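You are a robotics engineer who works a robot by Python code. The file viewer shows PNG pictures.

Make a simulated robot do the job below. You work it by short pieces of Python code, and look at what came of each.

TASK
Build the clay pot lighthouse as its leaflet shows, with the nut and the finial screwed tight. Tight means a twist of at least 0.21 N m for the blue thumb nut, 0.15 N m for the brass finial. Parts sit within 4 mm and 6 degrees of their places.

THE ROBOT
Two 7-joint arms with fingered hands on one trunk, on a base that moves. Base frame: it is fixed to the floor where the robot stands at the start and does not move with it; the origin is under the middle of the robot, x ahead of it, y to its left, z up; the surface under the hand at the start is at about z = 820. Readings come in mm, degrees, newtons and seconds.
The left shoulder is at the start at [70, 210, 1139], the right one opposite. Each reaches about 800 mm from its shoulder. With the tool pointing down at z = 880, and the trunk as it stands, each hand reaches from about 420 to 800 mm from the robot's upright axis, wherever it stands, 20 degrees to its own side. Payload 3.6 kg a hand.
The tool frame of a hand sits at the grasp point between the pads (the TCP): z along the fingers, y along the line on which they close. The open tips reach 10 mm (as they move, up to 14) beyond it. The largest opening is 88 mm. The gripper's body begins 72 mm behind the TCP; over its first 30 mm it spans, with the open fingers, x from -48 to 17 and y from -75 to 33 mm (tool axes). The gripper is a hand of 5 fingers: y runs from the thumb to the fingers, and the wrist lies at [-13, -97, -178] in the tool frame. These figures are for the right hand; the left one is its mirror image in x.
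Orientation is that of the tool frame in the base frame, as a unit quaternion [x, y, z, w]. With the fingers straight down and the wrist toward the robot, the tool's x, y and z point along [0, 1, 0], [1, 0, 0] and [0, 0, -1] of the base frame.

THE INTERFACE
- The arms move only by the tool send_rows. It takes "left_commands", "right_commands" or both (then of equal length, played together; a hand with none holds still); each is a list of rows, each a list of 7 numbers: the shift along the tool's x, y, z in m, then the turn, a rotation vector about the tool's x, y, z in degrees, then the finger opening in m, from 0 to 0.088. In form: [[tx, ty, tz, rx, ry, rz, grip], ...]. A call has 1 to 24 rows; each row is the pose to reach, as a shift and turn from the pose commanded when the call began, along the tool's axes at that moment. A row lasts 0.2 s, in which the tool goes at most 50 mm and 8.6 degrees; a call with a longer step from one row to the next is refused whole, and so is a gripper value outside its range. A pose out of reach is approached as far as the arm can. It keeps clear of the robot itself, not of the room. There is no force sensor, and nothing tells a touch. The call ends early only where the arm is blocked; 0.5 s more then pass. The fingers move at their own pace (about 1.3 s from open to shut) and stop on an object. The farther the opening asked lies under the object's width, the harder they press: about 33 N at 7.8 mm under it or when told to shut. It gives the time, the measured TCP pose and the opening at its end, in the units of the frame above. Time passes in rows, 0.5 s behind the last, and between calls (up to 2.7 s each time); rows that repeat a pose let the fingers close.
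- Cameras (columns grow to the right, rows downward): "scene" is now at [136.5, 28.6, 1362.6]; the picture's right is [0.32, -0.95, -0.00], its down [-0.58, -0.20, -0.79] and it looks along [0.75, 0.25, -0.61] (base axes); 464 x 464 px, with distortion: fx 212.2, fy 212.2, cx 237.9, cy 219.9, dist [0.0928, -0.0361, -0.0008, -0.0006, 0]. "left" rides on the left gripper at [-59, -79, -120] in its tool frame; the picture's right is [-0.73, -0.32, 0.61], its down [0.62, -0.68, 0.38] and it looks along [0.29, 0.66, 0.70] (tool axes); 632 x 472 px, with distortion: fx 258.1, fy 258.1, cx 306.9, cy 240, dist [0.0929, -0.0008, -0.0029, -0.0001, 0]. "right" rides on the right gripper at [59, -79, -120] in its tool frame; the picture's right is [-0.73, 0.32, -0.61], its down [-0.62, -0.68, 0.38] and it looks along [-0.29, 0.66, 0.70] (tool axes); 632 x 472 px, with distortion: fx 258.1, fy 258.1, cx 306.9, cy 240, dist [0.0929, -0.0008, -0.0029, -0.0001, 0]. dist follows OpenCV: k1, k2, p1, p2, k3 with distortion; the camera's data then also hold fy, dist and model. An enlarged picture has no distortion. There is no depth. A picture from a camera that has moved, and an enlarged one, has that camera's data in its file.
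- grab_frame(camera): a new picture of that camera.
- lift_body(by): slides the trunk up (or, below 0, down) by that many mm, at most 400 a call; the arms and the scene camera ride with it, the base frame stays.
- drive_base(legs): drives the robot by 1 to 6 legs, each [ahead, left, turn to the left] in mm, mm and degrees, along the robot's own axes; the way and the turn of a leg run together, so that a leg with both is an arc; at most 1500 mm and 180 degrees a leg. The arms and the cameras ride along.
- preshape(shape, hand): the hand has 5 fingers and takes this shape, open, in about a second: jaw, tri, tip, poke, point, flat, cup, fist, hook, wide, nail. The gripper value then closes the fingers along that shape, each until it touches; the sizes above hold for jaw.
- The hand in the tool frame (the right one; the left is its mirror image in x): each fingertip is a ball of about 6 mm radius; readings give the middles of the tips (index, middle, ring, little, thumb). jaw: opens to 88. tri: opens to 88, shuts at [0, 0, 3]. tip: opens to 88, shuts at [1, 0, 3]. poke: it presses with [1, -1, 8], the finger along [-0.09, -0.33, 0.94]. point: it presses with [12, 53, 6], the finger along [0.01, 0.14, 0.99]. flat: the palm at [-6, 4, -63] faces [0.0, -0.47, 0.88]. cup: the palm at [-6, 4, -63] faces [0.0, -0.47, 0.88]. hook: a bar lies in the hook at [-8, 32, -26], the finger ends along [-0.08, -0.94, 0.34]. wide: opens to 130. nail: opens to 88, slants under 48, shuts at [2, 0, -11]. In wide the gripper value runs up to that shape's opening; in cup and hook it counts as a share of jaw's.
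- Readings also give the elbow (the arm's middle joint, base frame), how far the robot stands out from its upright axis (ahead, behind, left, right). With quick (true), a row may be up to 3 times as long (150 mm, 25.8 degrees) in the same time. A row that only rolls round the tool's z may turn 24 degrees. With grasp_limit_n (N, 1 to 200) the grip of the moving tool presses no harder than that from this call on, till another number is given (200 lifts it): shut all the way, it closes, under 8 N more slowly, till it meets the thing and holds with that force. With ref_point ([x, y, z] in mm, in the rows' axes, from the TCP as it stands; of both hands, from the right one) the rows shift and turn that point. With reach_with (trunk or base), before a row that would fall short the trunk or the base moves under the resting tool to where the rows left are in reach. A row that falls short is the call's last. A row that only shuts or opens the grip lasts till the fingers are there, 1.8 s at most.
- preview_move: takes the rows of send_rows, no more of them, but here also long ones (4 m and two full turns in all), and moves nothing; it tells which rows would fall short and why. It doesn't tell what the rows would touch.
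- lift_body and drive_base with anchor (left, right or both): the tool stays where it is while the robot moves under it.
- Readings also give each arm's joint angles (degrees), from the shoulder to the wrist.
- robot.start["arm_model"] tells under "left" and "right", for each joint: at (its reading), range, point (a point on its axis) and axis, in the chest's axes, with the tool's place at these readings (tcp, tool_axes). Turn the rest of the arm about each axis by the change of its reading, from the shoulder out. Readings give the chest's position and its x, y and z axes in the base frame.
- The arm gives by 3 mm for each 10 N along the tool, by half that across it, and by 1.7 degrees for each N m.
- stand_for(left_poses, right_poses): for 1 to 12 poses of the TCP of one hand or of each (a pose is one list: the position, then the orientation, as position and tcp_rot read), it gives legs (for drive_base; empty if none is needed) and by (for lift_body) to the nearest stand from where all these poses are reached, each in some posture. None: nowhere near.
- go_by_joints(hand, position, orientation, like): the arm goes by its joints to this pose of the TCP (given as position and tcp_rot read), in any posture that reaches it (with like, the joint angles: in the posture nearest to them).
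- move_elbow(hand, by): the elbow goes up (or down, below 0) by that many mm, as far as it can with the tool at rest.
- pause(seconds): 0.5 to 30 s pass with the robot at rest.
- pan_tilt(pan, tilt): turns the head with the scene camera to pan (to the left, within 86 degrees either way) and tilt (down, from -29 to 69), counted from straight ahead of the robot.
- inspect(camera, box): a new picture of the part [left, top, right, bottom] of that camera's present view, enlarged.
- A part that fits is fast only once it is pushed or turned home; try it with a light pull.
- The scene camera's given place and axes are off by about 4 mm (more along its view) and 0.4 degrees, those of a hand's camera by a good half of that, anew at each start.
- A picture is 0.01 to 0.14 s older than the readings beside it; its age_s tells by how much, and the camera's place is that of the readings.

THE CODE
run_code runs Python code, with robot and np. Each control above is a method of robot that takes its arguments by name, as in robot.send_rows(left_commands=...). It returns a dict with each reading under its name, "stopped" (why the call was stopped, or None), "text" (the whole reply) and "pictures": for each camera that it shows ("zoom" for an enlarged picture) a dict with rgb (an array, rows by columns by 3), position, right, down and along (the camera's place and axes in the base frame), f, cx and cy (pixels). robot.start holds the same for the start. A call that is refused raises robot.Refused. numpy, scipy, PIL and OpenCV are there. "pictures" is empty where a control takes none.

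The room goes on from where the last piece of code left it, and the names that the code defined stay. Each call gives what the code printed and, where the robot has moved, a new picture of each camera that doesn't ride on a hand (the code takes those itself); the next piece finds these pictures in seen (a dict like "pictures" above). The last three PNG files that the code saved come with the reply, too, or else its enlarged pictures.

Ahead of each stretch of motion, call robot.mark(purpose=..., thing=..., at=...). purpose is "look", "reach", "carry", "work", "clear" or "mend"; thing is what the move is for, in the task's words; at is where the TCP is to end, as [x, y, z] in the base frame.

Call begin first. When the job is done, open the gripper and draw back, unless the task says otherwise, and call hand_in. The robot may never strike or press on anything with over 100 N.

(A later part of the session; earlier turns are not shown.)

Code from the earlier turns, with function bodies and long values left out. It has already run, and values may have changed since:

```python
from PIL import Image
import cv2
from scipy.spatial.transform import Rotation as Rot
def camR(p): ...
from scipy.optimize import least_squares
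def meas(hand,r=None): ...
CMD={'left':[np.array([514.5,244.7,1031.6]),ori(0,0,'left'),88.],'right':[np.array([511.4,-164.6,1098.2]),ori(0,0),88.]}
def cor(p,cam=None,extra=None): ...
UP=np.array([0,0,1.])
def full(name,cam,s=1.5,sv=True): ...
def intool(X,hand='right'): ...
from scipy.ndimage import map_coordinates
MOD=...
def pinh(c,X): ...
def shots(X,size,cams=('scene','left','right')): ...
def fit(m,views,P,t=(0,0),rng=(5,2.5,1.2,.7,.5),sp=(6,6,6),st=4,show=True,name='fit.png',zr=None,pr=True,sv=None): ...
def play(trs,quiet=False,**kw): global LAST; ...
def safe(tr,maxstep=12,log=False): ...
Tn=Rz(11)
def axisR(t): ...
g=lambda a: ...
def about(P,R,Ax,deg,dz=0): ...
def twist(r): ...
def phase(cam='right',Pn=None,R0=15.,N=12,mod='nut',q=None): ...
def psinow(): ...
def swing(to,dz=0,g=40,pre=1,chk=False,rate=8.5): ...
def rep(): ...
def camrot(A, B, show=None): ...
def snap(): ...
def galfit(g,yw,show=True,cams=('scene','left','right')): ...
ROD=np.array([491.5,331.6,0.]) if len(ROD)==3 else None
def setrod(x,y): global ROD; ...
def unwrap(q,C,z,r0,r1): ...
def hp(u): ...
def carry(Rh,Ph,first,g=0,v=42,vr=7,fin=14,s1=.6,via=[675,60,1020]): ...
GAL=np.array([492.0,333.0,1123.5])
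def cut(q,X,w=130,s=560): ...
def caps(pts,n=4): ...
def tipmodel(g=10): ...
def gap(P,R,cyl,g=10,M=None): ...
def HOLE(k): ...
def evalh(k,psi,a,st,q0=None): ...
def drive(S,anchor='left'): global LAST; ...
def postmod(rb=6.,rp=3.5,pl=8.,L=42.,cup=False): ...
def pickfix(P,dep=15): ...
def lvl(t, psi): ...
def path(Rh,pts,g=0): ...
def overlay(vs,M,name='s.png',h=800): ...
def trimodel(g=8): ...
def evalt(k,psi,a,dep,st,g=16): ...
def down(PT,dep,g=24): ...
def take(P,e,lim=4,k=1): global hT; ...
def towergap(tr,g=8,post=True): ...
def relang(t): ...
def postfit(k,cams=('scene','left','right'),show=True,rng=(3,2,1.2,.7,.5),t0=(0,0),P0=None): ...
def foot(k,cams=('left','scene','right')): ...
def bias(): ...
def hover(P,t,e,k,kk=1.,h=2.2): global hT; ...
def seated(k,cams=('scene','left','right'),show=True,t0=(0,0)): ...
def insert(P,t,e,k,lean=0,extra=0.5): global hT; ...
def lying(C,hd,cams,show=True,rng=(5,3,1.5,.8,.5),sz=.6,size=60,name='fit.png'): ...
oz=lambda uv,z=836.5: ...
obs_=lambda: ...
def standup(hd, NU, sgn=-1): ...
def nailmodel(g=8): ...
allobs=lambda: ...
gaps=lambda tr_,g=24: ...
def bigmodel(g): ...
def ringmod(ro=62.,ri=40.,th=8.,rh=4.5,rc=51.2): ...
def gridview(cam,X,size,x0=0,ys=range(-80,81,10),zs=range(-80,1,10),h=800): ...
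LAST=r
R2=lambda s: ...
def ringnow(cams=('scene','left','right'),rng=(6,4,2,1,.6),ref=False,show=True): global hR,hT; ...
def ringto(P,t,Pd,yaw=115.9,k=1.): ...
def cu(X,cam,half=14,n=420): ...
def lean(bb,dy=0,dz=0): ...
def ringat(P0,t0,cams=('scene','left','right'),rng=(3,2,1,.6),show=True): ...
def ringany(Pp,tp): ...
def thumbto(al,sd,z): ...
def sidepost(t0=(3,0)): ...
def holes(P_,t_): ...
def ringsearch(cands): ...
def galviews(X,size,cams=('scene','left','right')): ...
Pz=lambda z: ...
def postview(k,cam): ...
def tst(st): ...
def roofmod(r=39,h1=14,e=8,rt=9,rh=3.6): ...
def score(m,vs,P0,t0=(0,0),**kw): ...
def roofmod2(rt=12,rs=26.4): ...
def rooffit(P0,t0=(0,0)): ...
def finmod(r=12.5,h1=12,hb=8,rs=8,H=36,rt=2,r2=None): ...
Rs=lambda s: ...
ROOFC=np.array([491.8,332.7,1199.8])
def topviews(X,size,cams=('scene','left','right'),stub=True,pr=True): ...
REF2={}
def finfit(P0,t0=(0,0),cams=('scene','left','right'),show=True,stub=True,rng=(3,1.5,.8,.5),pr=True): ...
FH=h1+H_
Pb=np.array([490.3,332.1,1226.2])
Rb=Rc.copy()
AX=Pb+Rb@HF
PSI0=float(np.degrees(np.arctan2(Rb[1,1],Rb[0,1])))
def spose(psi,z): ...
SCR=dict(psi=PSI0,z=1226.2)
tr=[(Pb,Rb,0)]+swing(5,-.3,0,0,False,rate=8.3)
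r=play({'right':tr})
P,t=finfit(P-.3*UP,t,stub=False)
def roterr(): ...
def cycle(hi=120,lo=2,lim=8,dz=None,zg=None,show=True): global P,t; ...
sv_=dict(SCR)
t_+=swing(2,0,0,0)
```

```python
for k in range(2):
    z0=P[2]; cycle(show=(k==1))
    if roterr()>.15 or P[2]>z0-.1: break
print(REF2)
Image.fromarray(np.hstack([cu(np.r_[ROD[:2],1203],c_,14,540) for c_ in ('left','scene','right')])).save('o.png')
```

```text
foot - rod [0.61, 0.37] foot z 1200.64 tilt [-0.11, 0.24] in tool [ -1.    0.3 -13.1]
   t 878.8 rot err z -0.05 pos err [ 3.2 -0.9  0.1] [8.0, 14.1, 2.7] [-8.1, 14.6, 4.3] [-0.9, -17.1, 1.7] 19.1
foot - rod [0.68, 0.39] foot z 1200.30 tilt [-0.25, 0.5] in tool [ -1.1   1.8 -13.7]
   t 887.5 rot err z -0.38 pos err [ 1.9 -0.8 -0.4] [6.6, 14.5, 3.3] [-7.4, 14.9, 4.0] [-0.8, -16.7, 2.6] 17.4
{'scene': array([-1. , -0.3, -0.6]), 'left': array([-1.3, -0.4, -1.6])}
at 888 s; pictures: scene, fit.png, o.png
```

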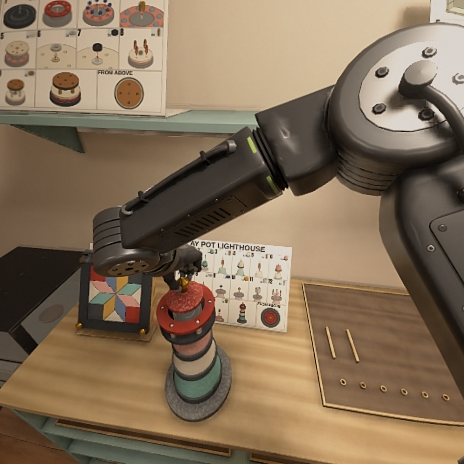

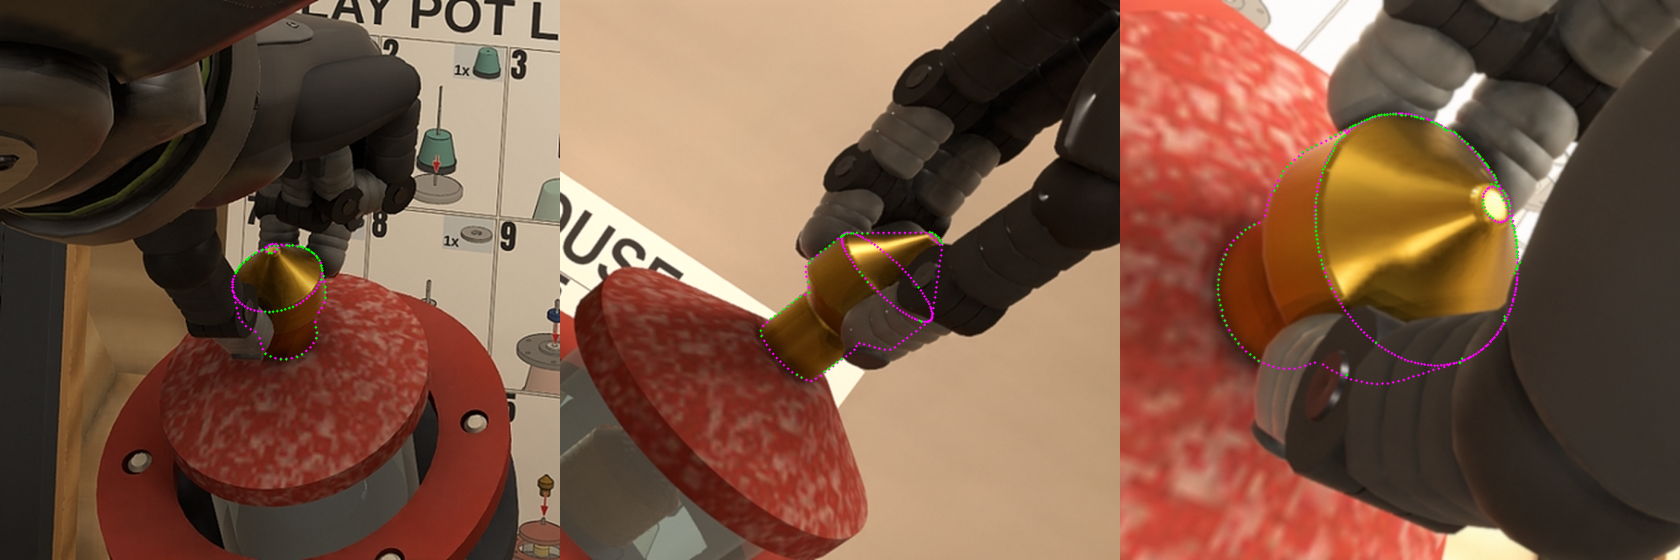

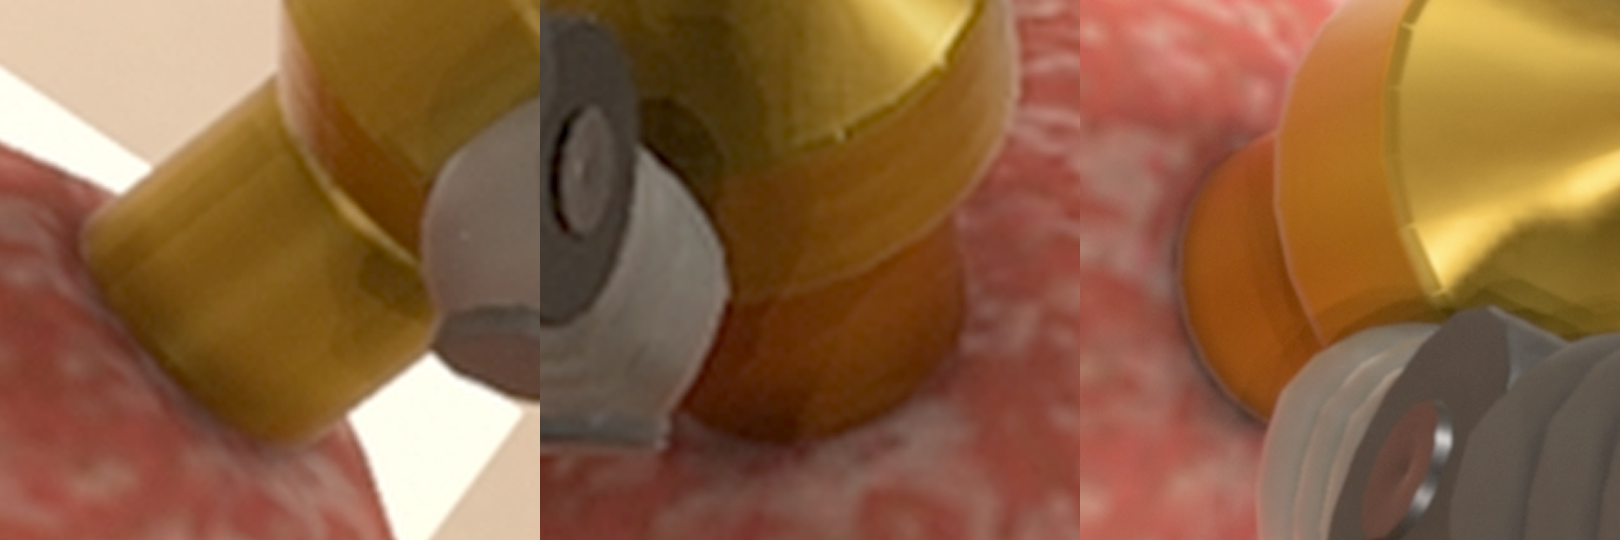

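```python
def state(tag):
    r=LAST; f=r['right_fingertips']; print(tag,'t',r['time_s'],'psi cmd %.0f'%SCR['psi'],'rot err z %.2f'%roterr(),'twist %.1f'%((f[0][0]+f[1][0])/2-f[4][0]),'pos err',meas('right')[0]-CMD['right'][0],f[0],f[1],f[4],r['right_opening']); return (f[0][0]+f[1][0])/2-f[4][0]
def regrip(hi=120,lim=8):
    z_=(P[2]-1240.0+1226.7); r=play({'right':swing(hi,z_-SCR['z'],36,1,False,rate=8.5)},quiet=True)
    Pc,Rc,_=CMD['right']; r=play({'right':[(Pc,Rc,0)]},quiet=True,grasp_limit_n=lim)
regrip(); state('gripped')
for to in (80,40,2):
    r=play({'right':swing(to,-.11,0,0,False,rate=8.5)},quiet=True); tw=state('turned')
    if abs(tw)>2.5 or roterr()>.3: break
P,t=finfit(P-.3*UP,(0,0),stub=False,pr=False)
```

```text
gripped t 893.9 psi cmd 120 rot err z 0.03 twist 0.2 pos err [ 1.3  0.5 -1. ] [6.9, 15.0, 3.7] [-6.6, 15.6, 2.8] [0.0, -16.3, 1.9] 19.7
turned t 895.6 psi cmd 80 rot err z 0.14 twist -0.7 pos err [ 2.1  0.3 -1. ] [6.9, 15.0, 3.7] [-9.0, 14.5, 2.6] [-0.3, -15.8, 2.7] 18.8
turned t 897.4 psi cmd 40 rot err z -0.31 twist 0.4 pos err [2.1 0.2 1.3] [6.9, 15.0, 3.7] [-9.0, 14.5, 2.6] [-1.4, -16.4, 3.1] 18.4
turned t 899.1 psi cmd 2 rot err z -0.22 twist -0.8 pos err [ 1.5 -1.5  0.1] [6.9, 15.0, 3.7] [-8.0, 15.7, 3.0] [0.3, -16.2, 2.7] 17.6
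foot - rod [0.54, 0.33] foot z 1200.03 tilt [-0.23, 0.42] in tool [ -0.5   2.  -13.2]
at 899 s; pictures: scene, fit.png
```

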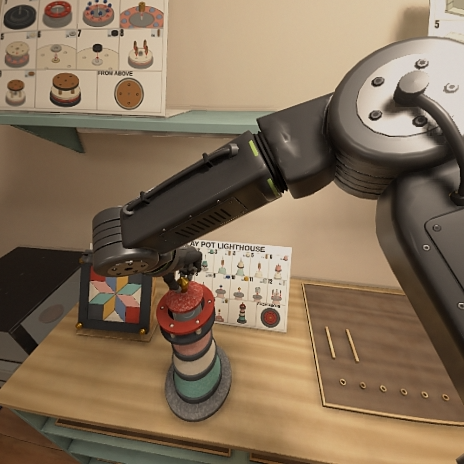

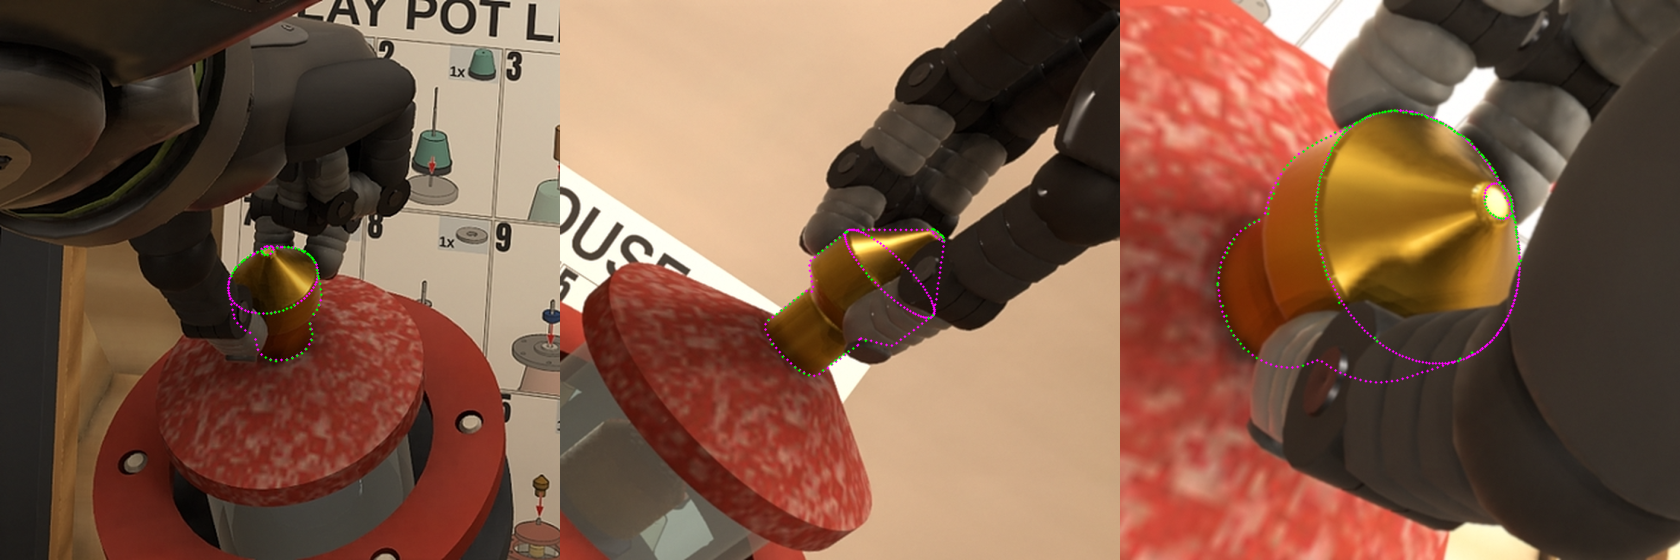

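```python
def edgeprof(Pn=None):
    Pn=P if Pn is None else Pn
    q=shots(Pn-11*UP,36,('right',))[0]; Pf,tf=fit('fin',[q],Pn,(0,0),rng=(3,1.5,.7,.5),st=.5,sp=(3,3,2),show=False,pr=False,sv=[[.01]*3]); c=cor(q)
    im=cv2.GaussianBlur(cv2.cvtColor(q['rgb'].astype(np.float32)/255,cv2.COLOR_RGB2Lab),(0,0),1.0)
    th=np.radians(np.arange(0,360,.75)); rr=np.arange(11.9,13.0,.015)
    X_=Pf+(np.stack([np.outer(np.cos(th),rr),np.outer(np.sin(th),rr),np.full((len(th),len(rr)),-11.5)],-1)@axisR(tf).T); uv=pinh(c,X_.reshape(-1,3))
    A=np.stack([map_coordinates(im[...,k],[uv[:,1],uv[:,0]],order=1,mode='nearest') for k in range(3)],-1).reshape(len(th),len(rr),3)
    return th,rr,A,q
def facet(N,prof):
    th,rr,A,_=prof; G=np.linalg.norm(A[:,4:]-A[:,:-4],axis=2); G=G/(G.max(1,keepdims=True)+1.5); rr2=rr[2:-2]; h=np.pi/N; best=[]; phs=np.arange(0,360/N,.25)
    for ph in phs:
        pr=12.5*np.cos(h)/np.cos((th-np.radians(ph))%(2*h)-h); s=0
        for seg in np.array_split(np.arange(len(th)),10):
            s+=max(map_coordinates(G,[seg,(pr[seg]+o-rr2[0])/.015],order=1,mode='nearest').sum() for o in np.arange(-.3,.31,.03))
        best.append(s)
    best=np.array(best); return float(phs[np.argmax(best)]),round(float(best.max()/best.min()),3)
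pf=edgeprof()
for N in (16,18,20,22,24,28,32): print(N,facet(N,pf))
A=pf[2]; im=np.clip(cv2.cvtColor(A.transpose(1,0,2).astype(np.float32).copy(),cv2.COLOR_Lab2RGB),0,1); Image.fromarray(cv2.resize((im*255).astype(np.uint8),(1440,400))).save('o.png'); Image.fromarray(pf[3]['rgb']).save('s.png')
```

```text
16 (2.0, 1.051)
18 (16.75, 1.025)
20 (12.25, 1.01)
22 (3.75, 1.021)
24 (13.0, 1.053)
28 (10.0, 1.011)
32 (2.5, 1.01)
at 899 s; pictures: o.png, s.png
```

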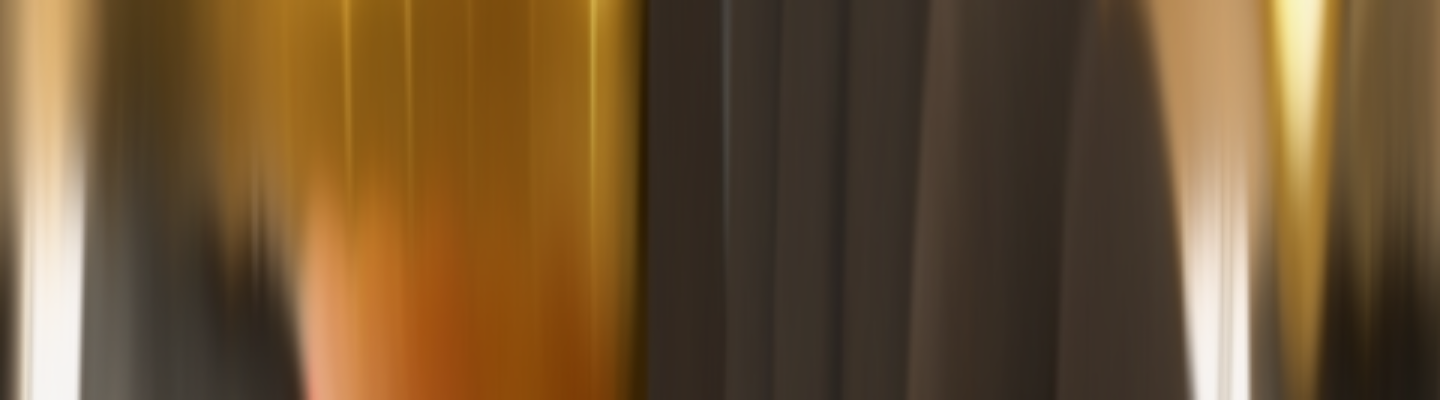

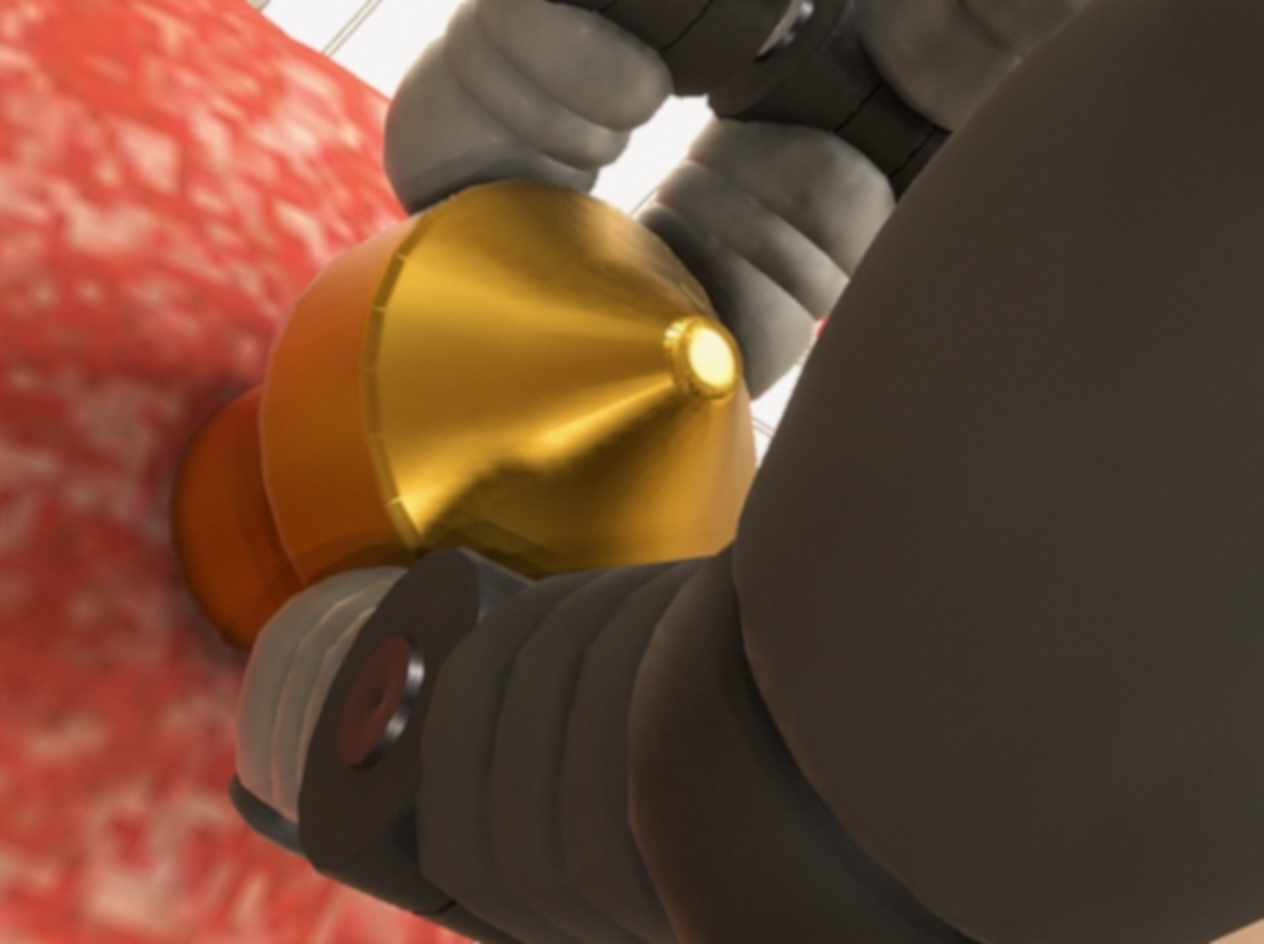

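```python
from scipy.ndimage import gaussian_filter1d as g1
def tick(pf=None):
    th,rr,A,q=pf or edgeprof(); L=A[:,(rr>11.9)&(rr<12.3),0].mean(1); hp=np.abs(g1(L,.6,mode='wrap')-g1(L,2.5,mode='wrap')); hp=np.minimum(hp,2.5)
    d=np.degrees(th); rel=(d-psinow())%360; ok=(rel>76)&(rel<152); phs=np.arange(0,15,.25)
    s=np.array([(hp*ok*np.exp(-.5*(((d-p+7.5)%15-7.5)/.8)**2)).sum() for p in phs]); return float(phs[np.argmax(s)]),round(float(s.max()/np.median(s)),1),q
print(tick(pf)[:2])
regrip(); state('gripped'); ph,qq,q=tick(); p_=psinow(); lag=0; print('   tick',ph,qq); IM=[q['rgb']]
for to in (100,80,60,40,20,2):
    r=play({'right':swing(to,-.05,0,0,False,rate=8.5)},quiet=True); tw=state('turned'); ph2,qq,q=tick(); IM.append(q['rgb'])
    d=((ph2-ph)-(psinow()-p_)+3)%15-3; lag+=d; print('   tick',ph2,qq,'lag step %.1f total %.1f'%(d,lag)); ph,p_=ph2,psinow()
    if abs(tw)>2.5 or roterr()>.4 or lag>4: break
Image.fromarray(np.hstack([cv2.resize(i,None,fx=.6,fy=.6,interpolation=cv2.INTER_AREA) for i in (IM[0],IM[-1])])).save('o.png')
```

```text
(11.75, 3.5)
gripped t 905.5 psi cmd 120 rot err z 0.04 twist 0.1 pos err [ 1.9 -0.9  0.5] [7.6, 14.7, 3.9] [-7.7, 14.2, 3.5] [-0.2, -15.1, 3.3] 17.3
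   tick 11.75 3.4
turned t 906.8 psi cmd 100 rot err z -0.00 twist 1.3 pos err [ 1.5 -0.4  0.2] [7.6, 14.7, 3.9] [-7.7, 14.2, 3.5] [-1.4, -16.0, 3.0] 17.0
   tick 10.25 3.5 lag step 3.5 total 3.5
turned t 908.1 psi cmd 80 rot err z -0.32 twist 0.2 pos err [2.2 0.7 0.2] [8.1, 13.8, 3.6] [-7.7, 14.2, 3.5] [0.0, -17.0, 2.4] 17.9
   tick 4.25 3.0 lag step -0.7 total 2.9
turned t 909.4 psi cmd 60 rot err z -0.01 twist 0.2 pos err [2.5 0.3 0.1] [8.1, 13.8, 3.6] [-7.7, 14.2, 3.5] [0.0, -17.0, 2.4] 18.1
   tick 1.75 2.4 lag step 2.2 total 5.0
at 909 s; pictures: scene, o.png
```

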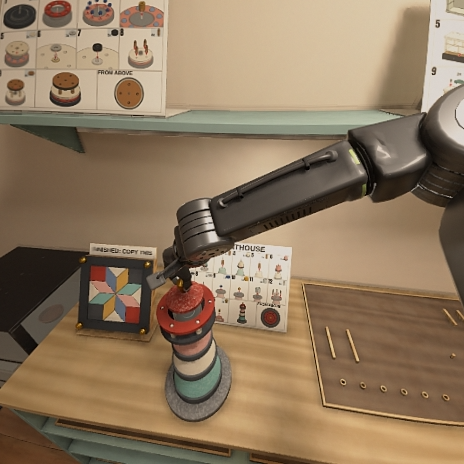

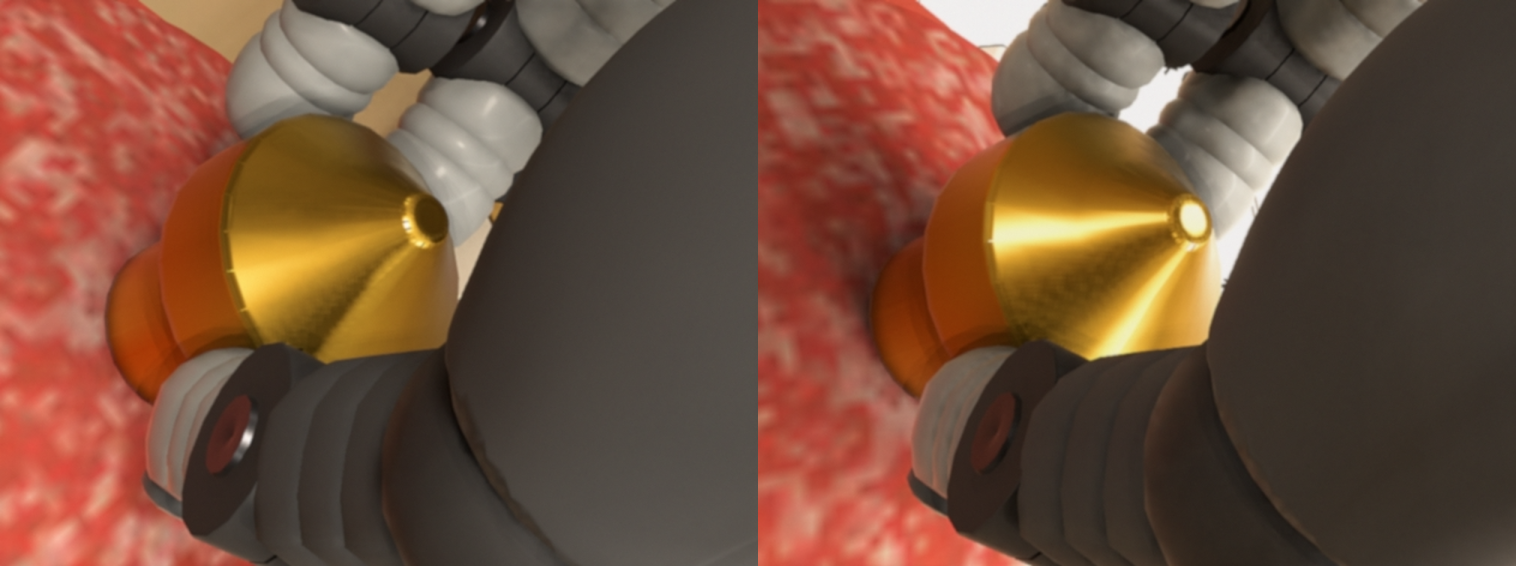

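```python
def step(to,dz=-.04,**kw):
    global ph,p_,lag
    r=play({'right':swing(to,dz,0,0,False,rate=8.5)},quiet=True,**kw); tw=state('turned'); ph2,qq,q=tick(); IM.append(q['rgb'])
    d=((ph2-ph)-(psinow()-p_)+3)%15-3; lag+=d; print('   tick',ph2,qq,'lag step %.1f total %.1f'%(d,lag)); ph,p_=ph2,psinow(); return tw,d
for to in (46,32,18,4):
    tw,d=step(to)
    if abs(tw)>2.5 or roterr()>.4 or d>4: break
Image.fromarray(np.hstack([cv2.resize(i,None,fx=.6,fy=.6,interpolation=cv2.INTER_AREA) for i in (IM[0],IM[-1])])).save('o.png')
P,t=finfit(P-.2*UP,(0,0),stub=False,pr=False)
```

```text
turned t 910.2 psi cmd 46 rot err z 0.06 twist 0.2 pos err [2.4 0.3 0.1] [7.3, 12.3, 3.3] [-7.7, 14.2, 3.5] [-0.4, -17.0, 1.3] 18.1
   tick 6.75 2.4 lag step 3.9 total 9.0
turned t 911.1 psi cmd 32 rot err z 0.20 twist 1.9 pos err [ 2.9  0.1 -0.8] [7.4, 12.4, 3.0] [-7.7, 14.2, 3.5] [-2.0, -17.0, 1.8] 18.2
   tick 11.75 3.6 lag step 3.9 total 12.8
turned t 912.0 psi cmd 18 rot err z -0.02 twist -2.2 pos err [ 1.8  2.6 -0.4] [7.2, 12.0, 2.9] [-7.3, 15.7, 3.0] [2.2, -14.9, 1.7] 17.8
   tick 7.75 2.3 lag step 10.2 total 23.1
foot - rod [0.39, 0.5] foot z 1200.07 tilt [0.02, 0.15] in tool [ -4.3   0.4 -13.8]
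at 912 s; pictures: scene, o.png, fit.png
```

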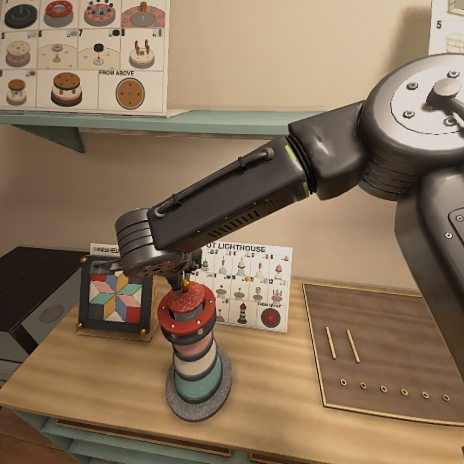

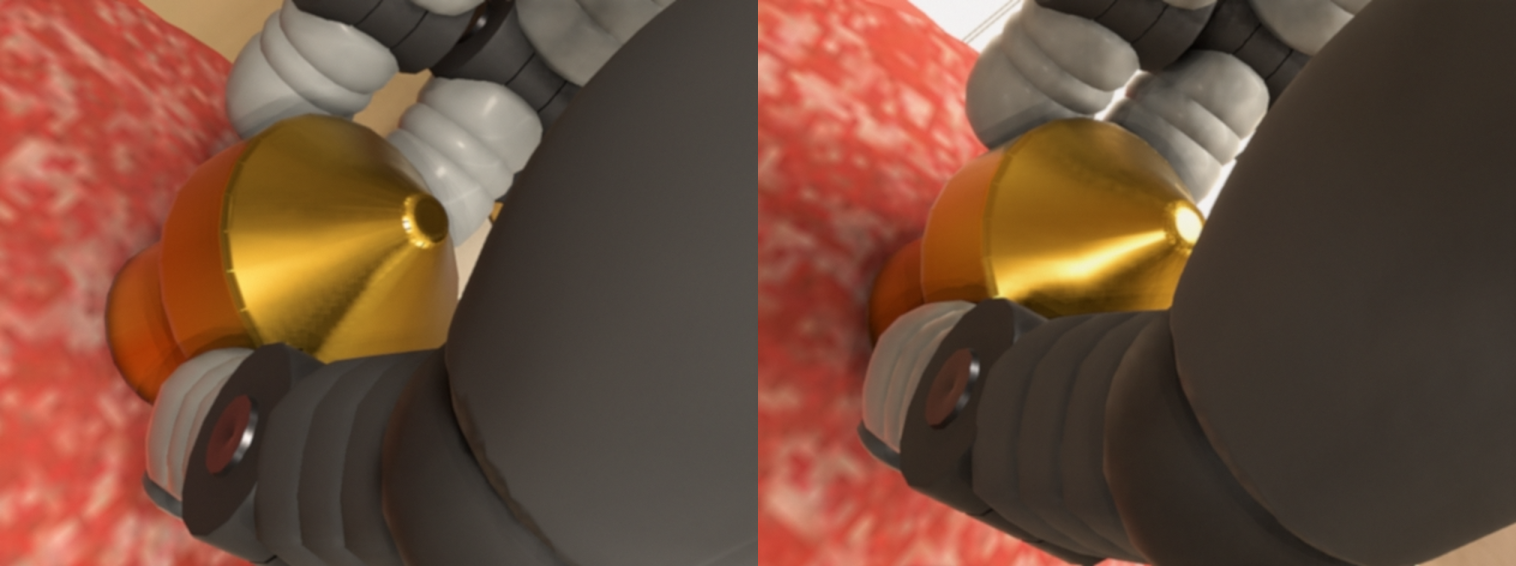

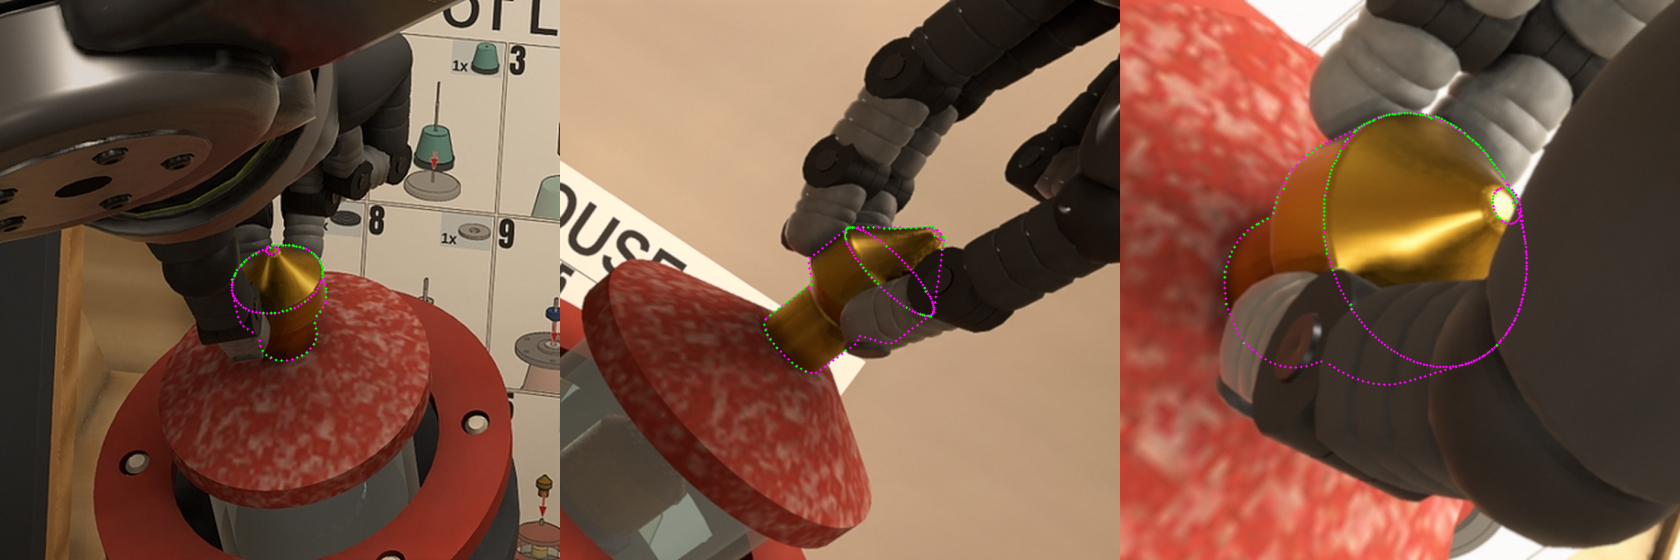

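```python
print(REF2)
q=shots(P-11*UP,45,('right',)); Pf,tf=fit('fin',q,P,(0,0),rng=(4,2,1,.5),st=1,sp=(3,3,2),show=False,sv=[[.01]*3]); print('in tool by right cam',intool(Pf))
vs=topviews(P,55,stub=False)
MOD['base']=dict(pieces=[[(92,0),(92,-20)]],circ=[])
for cam in ('scene','left'):
    rf=shots(GAL,150,(cam,)); fit('ring',rf,np.r_[GAL[:2],1153.6],(0,0,116),rng=(4,2,1,.5),st=(.3,.3,3),sp=(3,3,1),show=False,sv=[[.01]*3])
full('a','scene',2)
```

```text
{'scene': array([-0.9, -1.1, -0.4]), 'left': array([ 1.8, -1.3, -1.5])}
fit [493.0, 332.22, 1235.56] tilt [-0.09, -0.31] ['right 187/429 [ 0. -0. -0.]']
in tool by right cam [ -5.5   0.6 -13.3]
ref scene [-0.84, -1.13, -0.41] 
ref left [2.03, -1.36, -1.59] 
ref right [-0.05, -0.79, 0.14] 
fit [490.99, 332.35, 1153.43] tilt [0.01, -0.03, 116.16] ['scene 345/561 [-0. -0. -0.]']
fit [493.07, 332.47, 1152.42] tilt [-0.02, 0.19, 116.27] ['left 311/563 [ 0. -0. -0.]']
at 912 s; pictures: a.png
```

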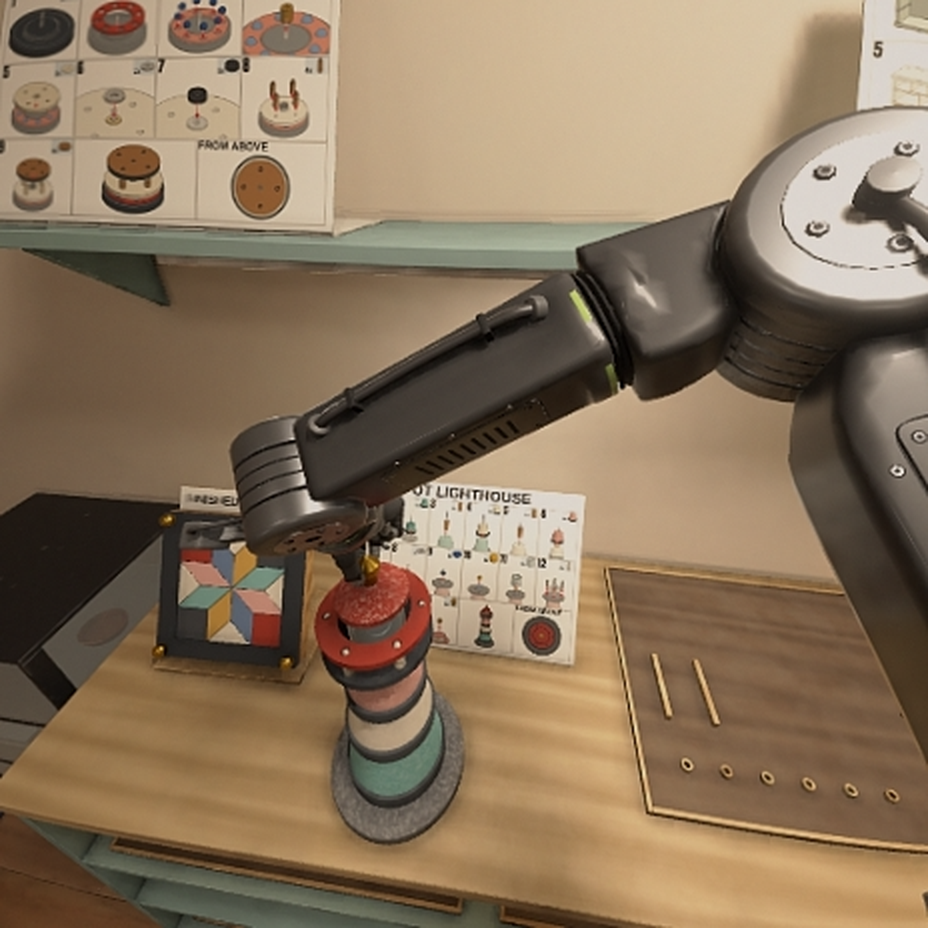

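```python
def world_hit(o,w):
    # first hit of a ray on the roof, the ring, the leaflet, the table or the floor
    best=None; A=np.array([ROOFC[0],ROOFC[1],0])
    if w[2]<0:
        s=np.linspace((1200.5-o[2])/w[2],(1185-o[2])/w[2],120); X=o+s[:,None]*w; r=np.hypot(*(X-A)[:,:2].T); zs=1199.8-np.clip(r-12,0,None)*14/27
        k=np.nonzero((X[:,2]<=zs)&(r<38))[0]
        if len(k): return (X[k[0]],'roof') if r[k[0]]>11 else (None,'x')
        X=o+w*(1153.6-o[2])/w[2]
        if np.hypot(*(X-A)[:2])<70: return None,'x'
    n=Tn[:,0]-.27*UP; s=(712-.27*820-o@n)/(w@n); X=o+s*w
    if s>0 and 820<X[2]<1110 and -40<X@Tn[:,1]<390: return X,'leaf'
    if w[2]<-.05:
        X=o+w*(820-o[2])/w[2]
        if 430<X@Tn[:,0]<960 and np.hypot(*(X-A)[:2])>110: return X,'table'
    return None,'x'
def camrot2(A,B,show='cr.png'):
    a=cv2.cvtColor(A['rgb'],cv2.COLOR_RGB2GRAY); b=cv2.cvtColor(B['rgb'],cv2.COLOR_RGB2GRAY); c=cor(A,'right'); H,W=a.shape
    mask=np.full((H,W),255,np.uint8); M=bigmodel(20)[:0]; Mt=np.vstack([trimodel(18)[:-2],trimodel(38)[:-2],[[0,0,0,24],[-5,-45,-70,24],[-5,-20,-75,26]]]); pm,Rm_=A['tcp']; Wp=Mt[:,:3]@Rm_.T+pm
    for X,r_ in zip(Wp,Mt[:,3]):
        d=(X-c['position'])@c['along']
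        if d>20: u=pinh(c,X[None])[0]; cv2.circle(mask,(int(u[0]),int(u[1])),int((r_+3)*c['f']/d)+10,0,-1)
    mask[int(H*.45):,int(W*.62):]=0
    p=cv2.goodFeaturesToTrack(cv2.GaussianBlur(a,(0,0),1.2),900,.005,9,mask=mask,blockSize=7); q,s,_=cv2.calcOpticalFlowPyrLK(a,b,p,None,winSize=(25,25),maxLevel=3); p2,_,_=cv2.calcOpticalFlowPyrLK(b,a,q,None,winSize=(25,25),maxLevel=3)
    ok=(s[:,0]==1)&(np.linalg.norm(p2-p,axis=2)[:,0]<.25); p=p[ok,0]; q=q[ok,0]
    hits=[world_hit(c['position'],camR(c)@[(u-c['cx'])/c['f'],(v-c['cy'])/c['fy'],1]) for u,v in p]; k=np.array([h[0] is not None for h in hits]); X_=np.array([h[0] for h in hits if h[0] is not None]); kind=np.array([h[1] for h in hits])[k]; p,q=p[k],q[k]
    A0=np.array([ROD[0],ROD[1],1220])
    def res(x): return (pinh(c,Rot.from_rotvec(x[3:],degrees=True).inv().apply(X_-A0-x[:3])+A0)-q).ravel()
    s=least_squares(res,np.zeros(6),loss='cauchy',f_scale=.4); e=np.linalg.norm(res(s.x).reshape(-1,2),axis=1)
    print({kk:(int((e[kind==kk]<.6).sum()),int((kind==kk).sum())) for kk in set(kind)},'shift',s.x[:3].round(2).tolist(),'rot',s.x[3:].round(3).tolist())
    if show:
        im=A['rgb'].copy()
        for a_,b_,kk in zip(p,q,e): cv2.line(im,tuple(a_.astype(int)),tuple((a_+3*(b_-a_)).astype(int)+1),(0,255,0) if kk<.6 else (0,0,255),2)
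        Image.fromarray(im).save(show)
    return s.x
def snap2(): q=snap(); q['tcp']=meas('right'); return q
def towertop():
    rf=shots(ROOFC-12*UP,100,('scene',)); Pg,_=fit('roofv',rf,ROOFC+REF2['scene'],(0,0),rng=(3,1.5,.8,.5),st=.05,sp=(1.5,1.5,.05),sv=[[.01]*3],show=False,pr=False); return (Pg-ROOFC).round(2)
A=snap2(); print('tower',towertop())
Pc,Rc,_=CMD['right']; r=play({'right':[(Pc,Rc,36)]},quiet=True); state('open')
B=snap2(); camrot2(A,B); print('tower',towertop(),'tick',tick()[:2])
q=shots(P-11*UP,45,('right',)); Pf,tf=fit('fin',q,P,(0,0),rng=(4,2,1,.5),st=1,sp=(3,3,2),show=False,sv=[[.01]*3]); print('in tool by right cam',intool(Pf))
```

```text
tower [-0.8 -1.1 -0.4]
open t 913.6 psi cmd 18 rot err z -0.34 twist 0.1 pos err [0.8 0.1 0. ] [7.5, 24.6, 3.9] [-7.9, 24.4, 3.7] [-0.3, -24.4, 3.7] 34.7
{np.str_('leaf'): (35, 36), np.str_('roof'): (23, 24), np.str_('table'): (23, 41)} shift [0.43, -1.37, 0.49] rot [-0.016, -0.298, -0.46]
tower [-1.2 -0.6 -0.4] tick (8.25, 3.1)
fit [493.14, 331.48, 1235.65] tilt [-0.13, -0.01] ['right 257/429 [ 0. -0. -0.]']
in tool by right cam [ -4.2   2.2 -13. ]
at 914 s; pictures: scene, cr.png
```

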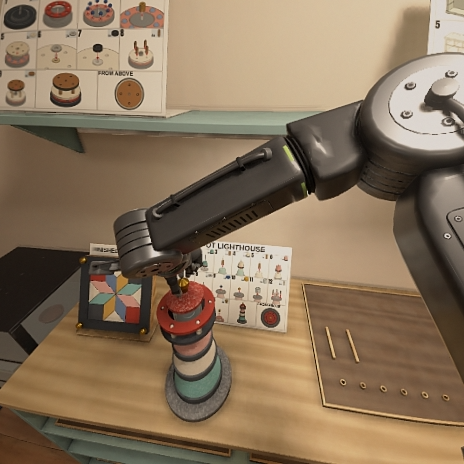

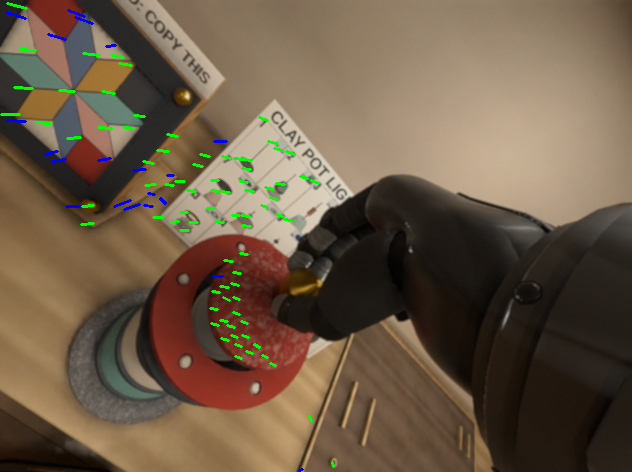

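```python
SHIFT=np.zeros(3)
def spose(psi,z):
    P_,R_=about(Pb,Rb,AX,psi-PSI0); return np.r_[P_[:2],z]+R_@SHIFT,R_
def fintool():
    q=shots(P-11*UP,45,('right',)); Pf,tf=fit('fin',q,P-.4*UP,(0,0),rng=(5,3,2,1,.5),st=.5,sp=(3,3,.7),show=False,pr=False,sv=[[.01]*3]); return intool(Pf)
r=play({'right':swing(90,(P[2]-1240.0+1226.7)-SCR['z'],36,0,False,rate=8.5)},quiet=True); state('open'); print(fintool(),'tower',towertop(),'tick',tick()[:2])
P,t=finfit(P,(0,0),stub=False,pr=False)
```

```text
open t 916.2 psi cmd 90 rot err z -0.10 twist 0.1 pos err [ 1.8 -0.4 -0.4] [7.5, 24.6, 3.9] [-7.9, 24.4, 3.7] [-0.3, -24.4, 3.7] 34.7
[ -2.1   1.4 -13.1] tower [-1.4 -0.7 -0.4] tick (8.75, 3.9)
foot - rod [0.7, 0.68] foot z 1199.91 tilt [-0.11, -0.02] in tool [ -1.6   1.7 -13.5]
at 916 s; pictures: scene, fit.png
```

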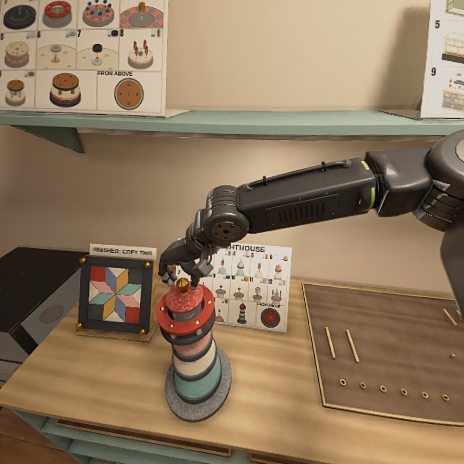

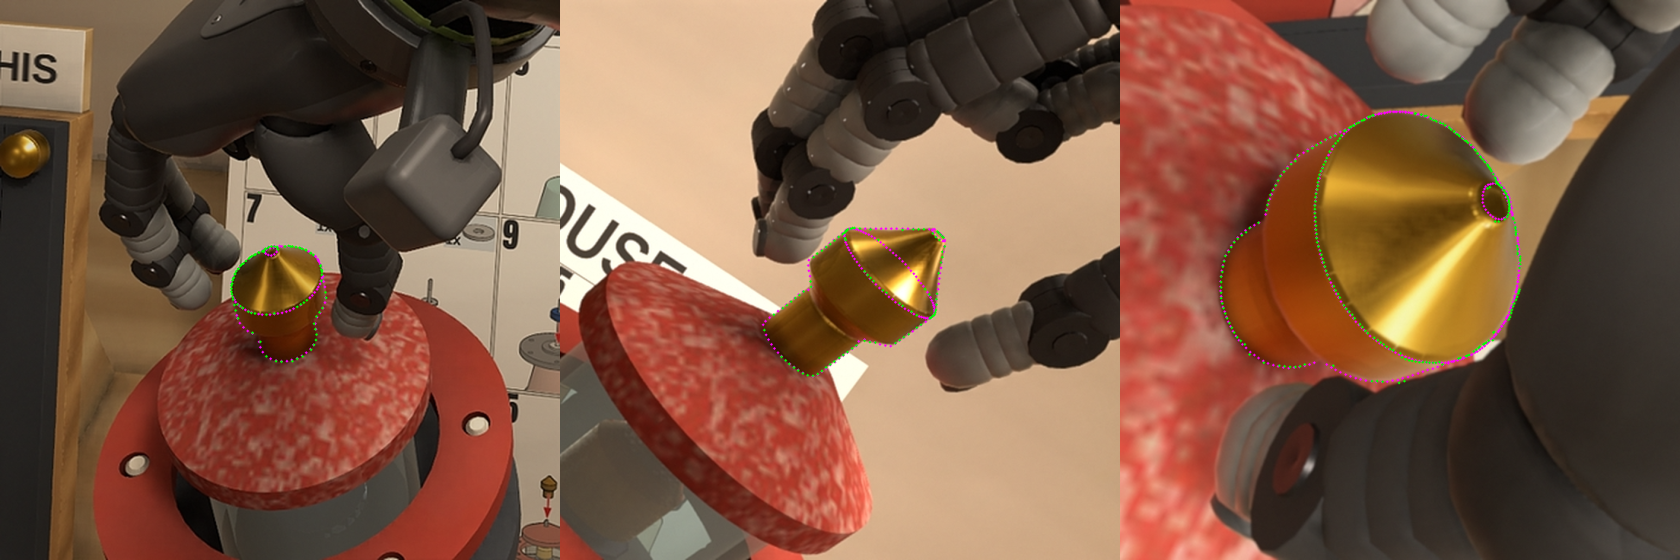

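```python
print(SCR,SHIFT,CMD['right'])
state('now')
print(fintool(), towertop())
ph,q,_=tick(); print(ph,q)
```

```text
{'psi': 90, 'z': np.float64(1222.7648798096966)} [0. 0. 0.] [array([ 489.6,  332.4, 1222.8]), array([[-1.,  0.,  0.],
       [ 0.,  1.,  0.],
       [-0.,  0., -1.]]), 36]
now t 916.2 psi cmd 90 rot err z -0.10 twist 0.1 pos err [ 1.8 -0.4 -0.4] [7.5, 24.6, 3.9] [-7.9, 24.4, 3.7] [-0.3, -24.4, 3.7] 34.7
[ -2.1   1.4 -13. ] [-1.5 -0.8 -0.2]
9.0 3.6
at 916 s; pictures: 3230_zoom.png, 3232_zoom.png, 3234_zoom.png
```

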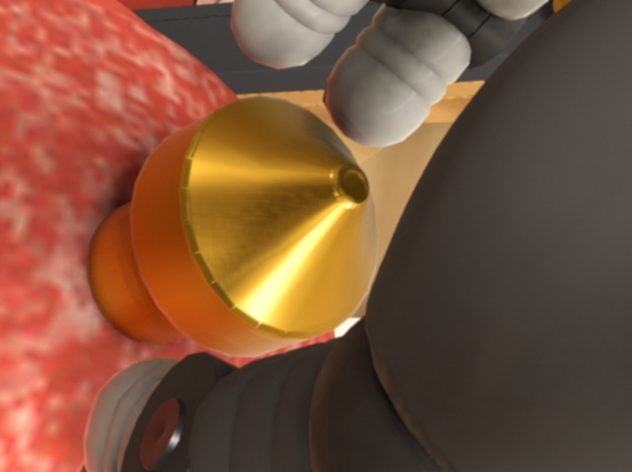

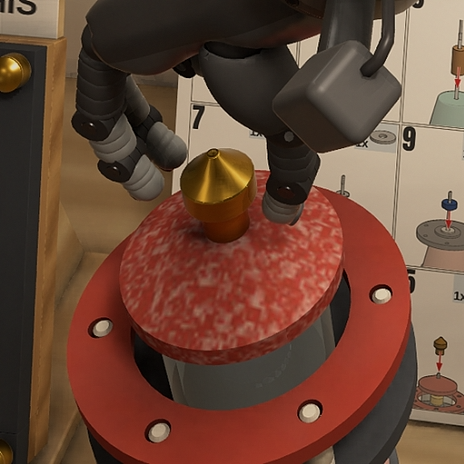

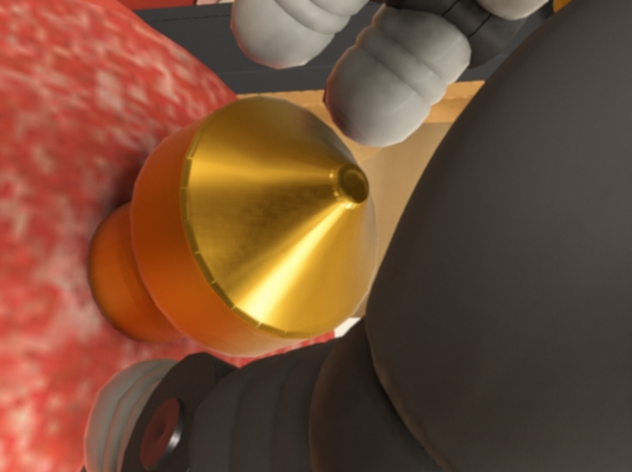

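```python
robot.mark(purpose='work',thing='brass finial',at=[492,332.5,1222.8])
SHIFT=np.array([-2.5,0.,0.])
Pn,Rn=spose(SCR['psi'],SCR['z'])
r=play({'right':[(Pn,Rn,36)]*2},quiet=True)
print('open',fintool(),meas('right')[0]-CMD['right'][0])
```

```text
open [  0.6   0.8 -12.3] [ 1.6 -0.2  0.9]
at 917 s; pictures: scene, 3237_zoom.png
```

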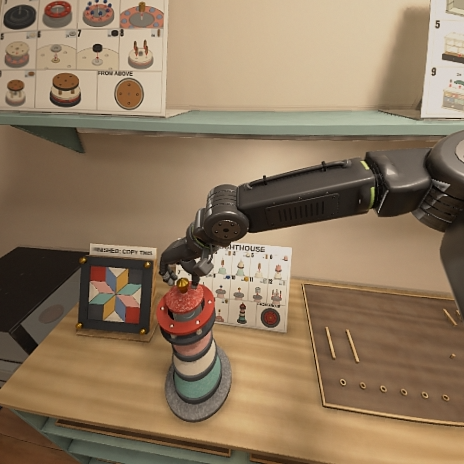

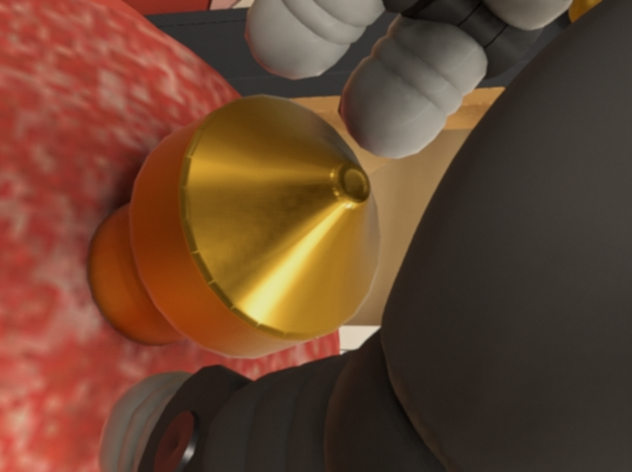

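```python
A0=snap2()
Pc,Rc,_=CMD['right']; r=play({'right':[(Pc,Rc,0)]},quiet=True,grasp_limit_n=18)
state('closed'); print(fintool(),towertop())
B0=snap2(); camrot2(A0,B0,None)
ph,qq,_=tick(); p_=psinow(); lag=0; IM=[]; print(ph,qq,p_)
```

```text
closed t 918.3 psi cmd 90 rot err z -0.22 twist 0.3 pos err [1.9 0.1 0.4] [8.8, 15.2, 4.5] [-7.4, 13.8, 2.9] [0.4, -15.8, 1.4] 16.5
[  1.3   1.  -12.5] [-1.4 -0.7 -0.2]
{np.str_('leaf'): (23, 23), np.str_('roof'): (28, 28), np.str_('table'): (41, 42)} shift [0.97, -0.03, -0.58] rot [0.006, 0.034, -0.083]
8.75 3.2 89.77887631676501
at 918 s; pictures: scene, 3244_zoom.png, 3245_zoom.png, 3247_zoom.png
```

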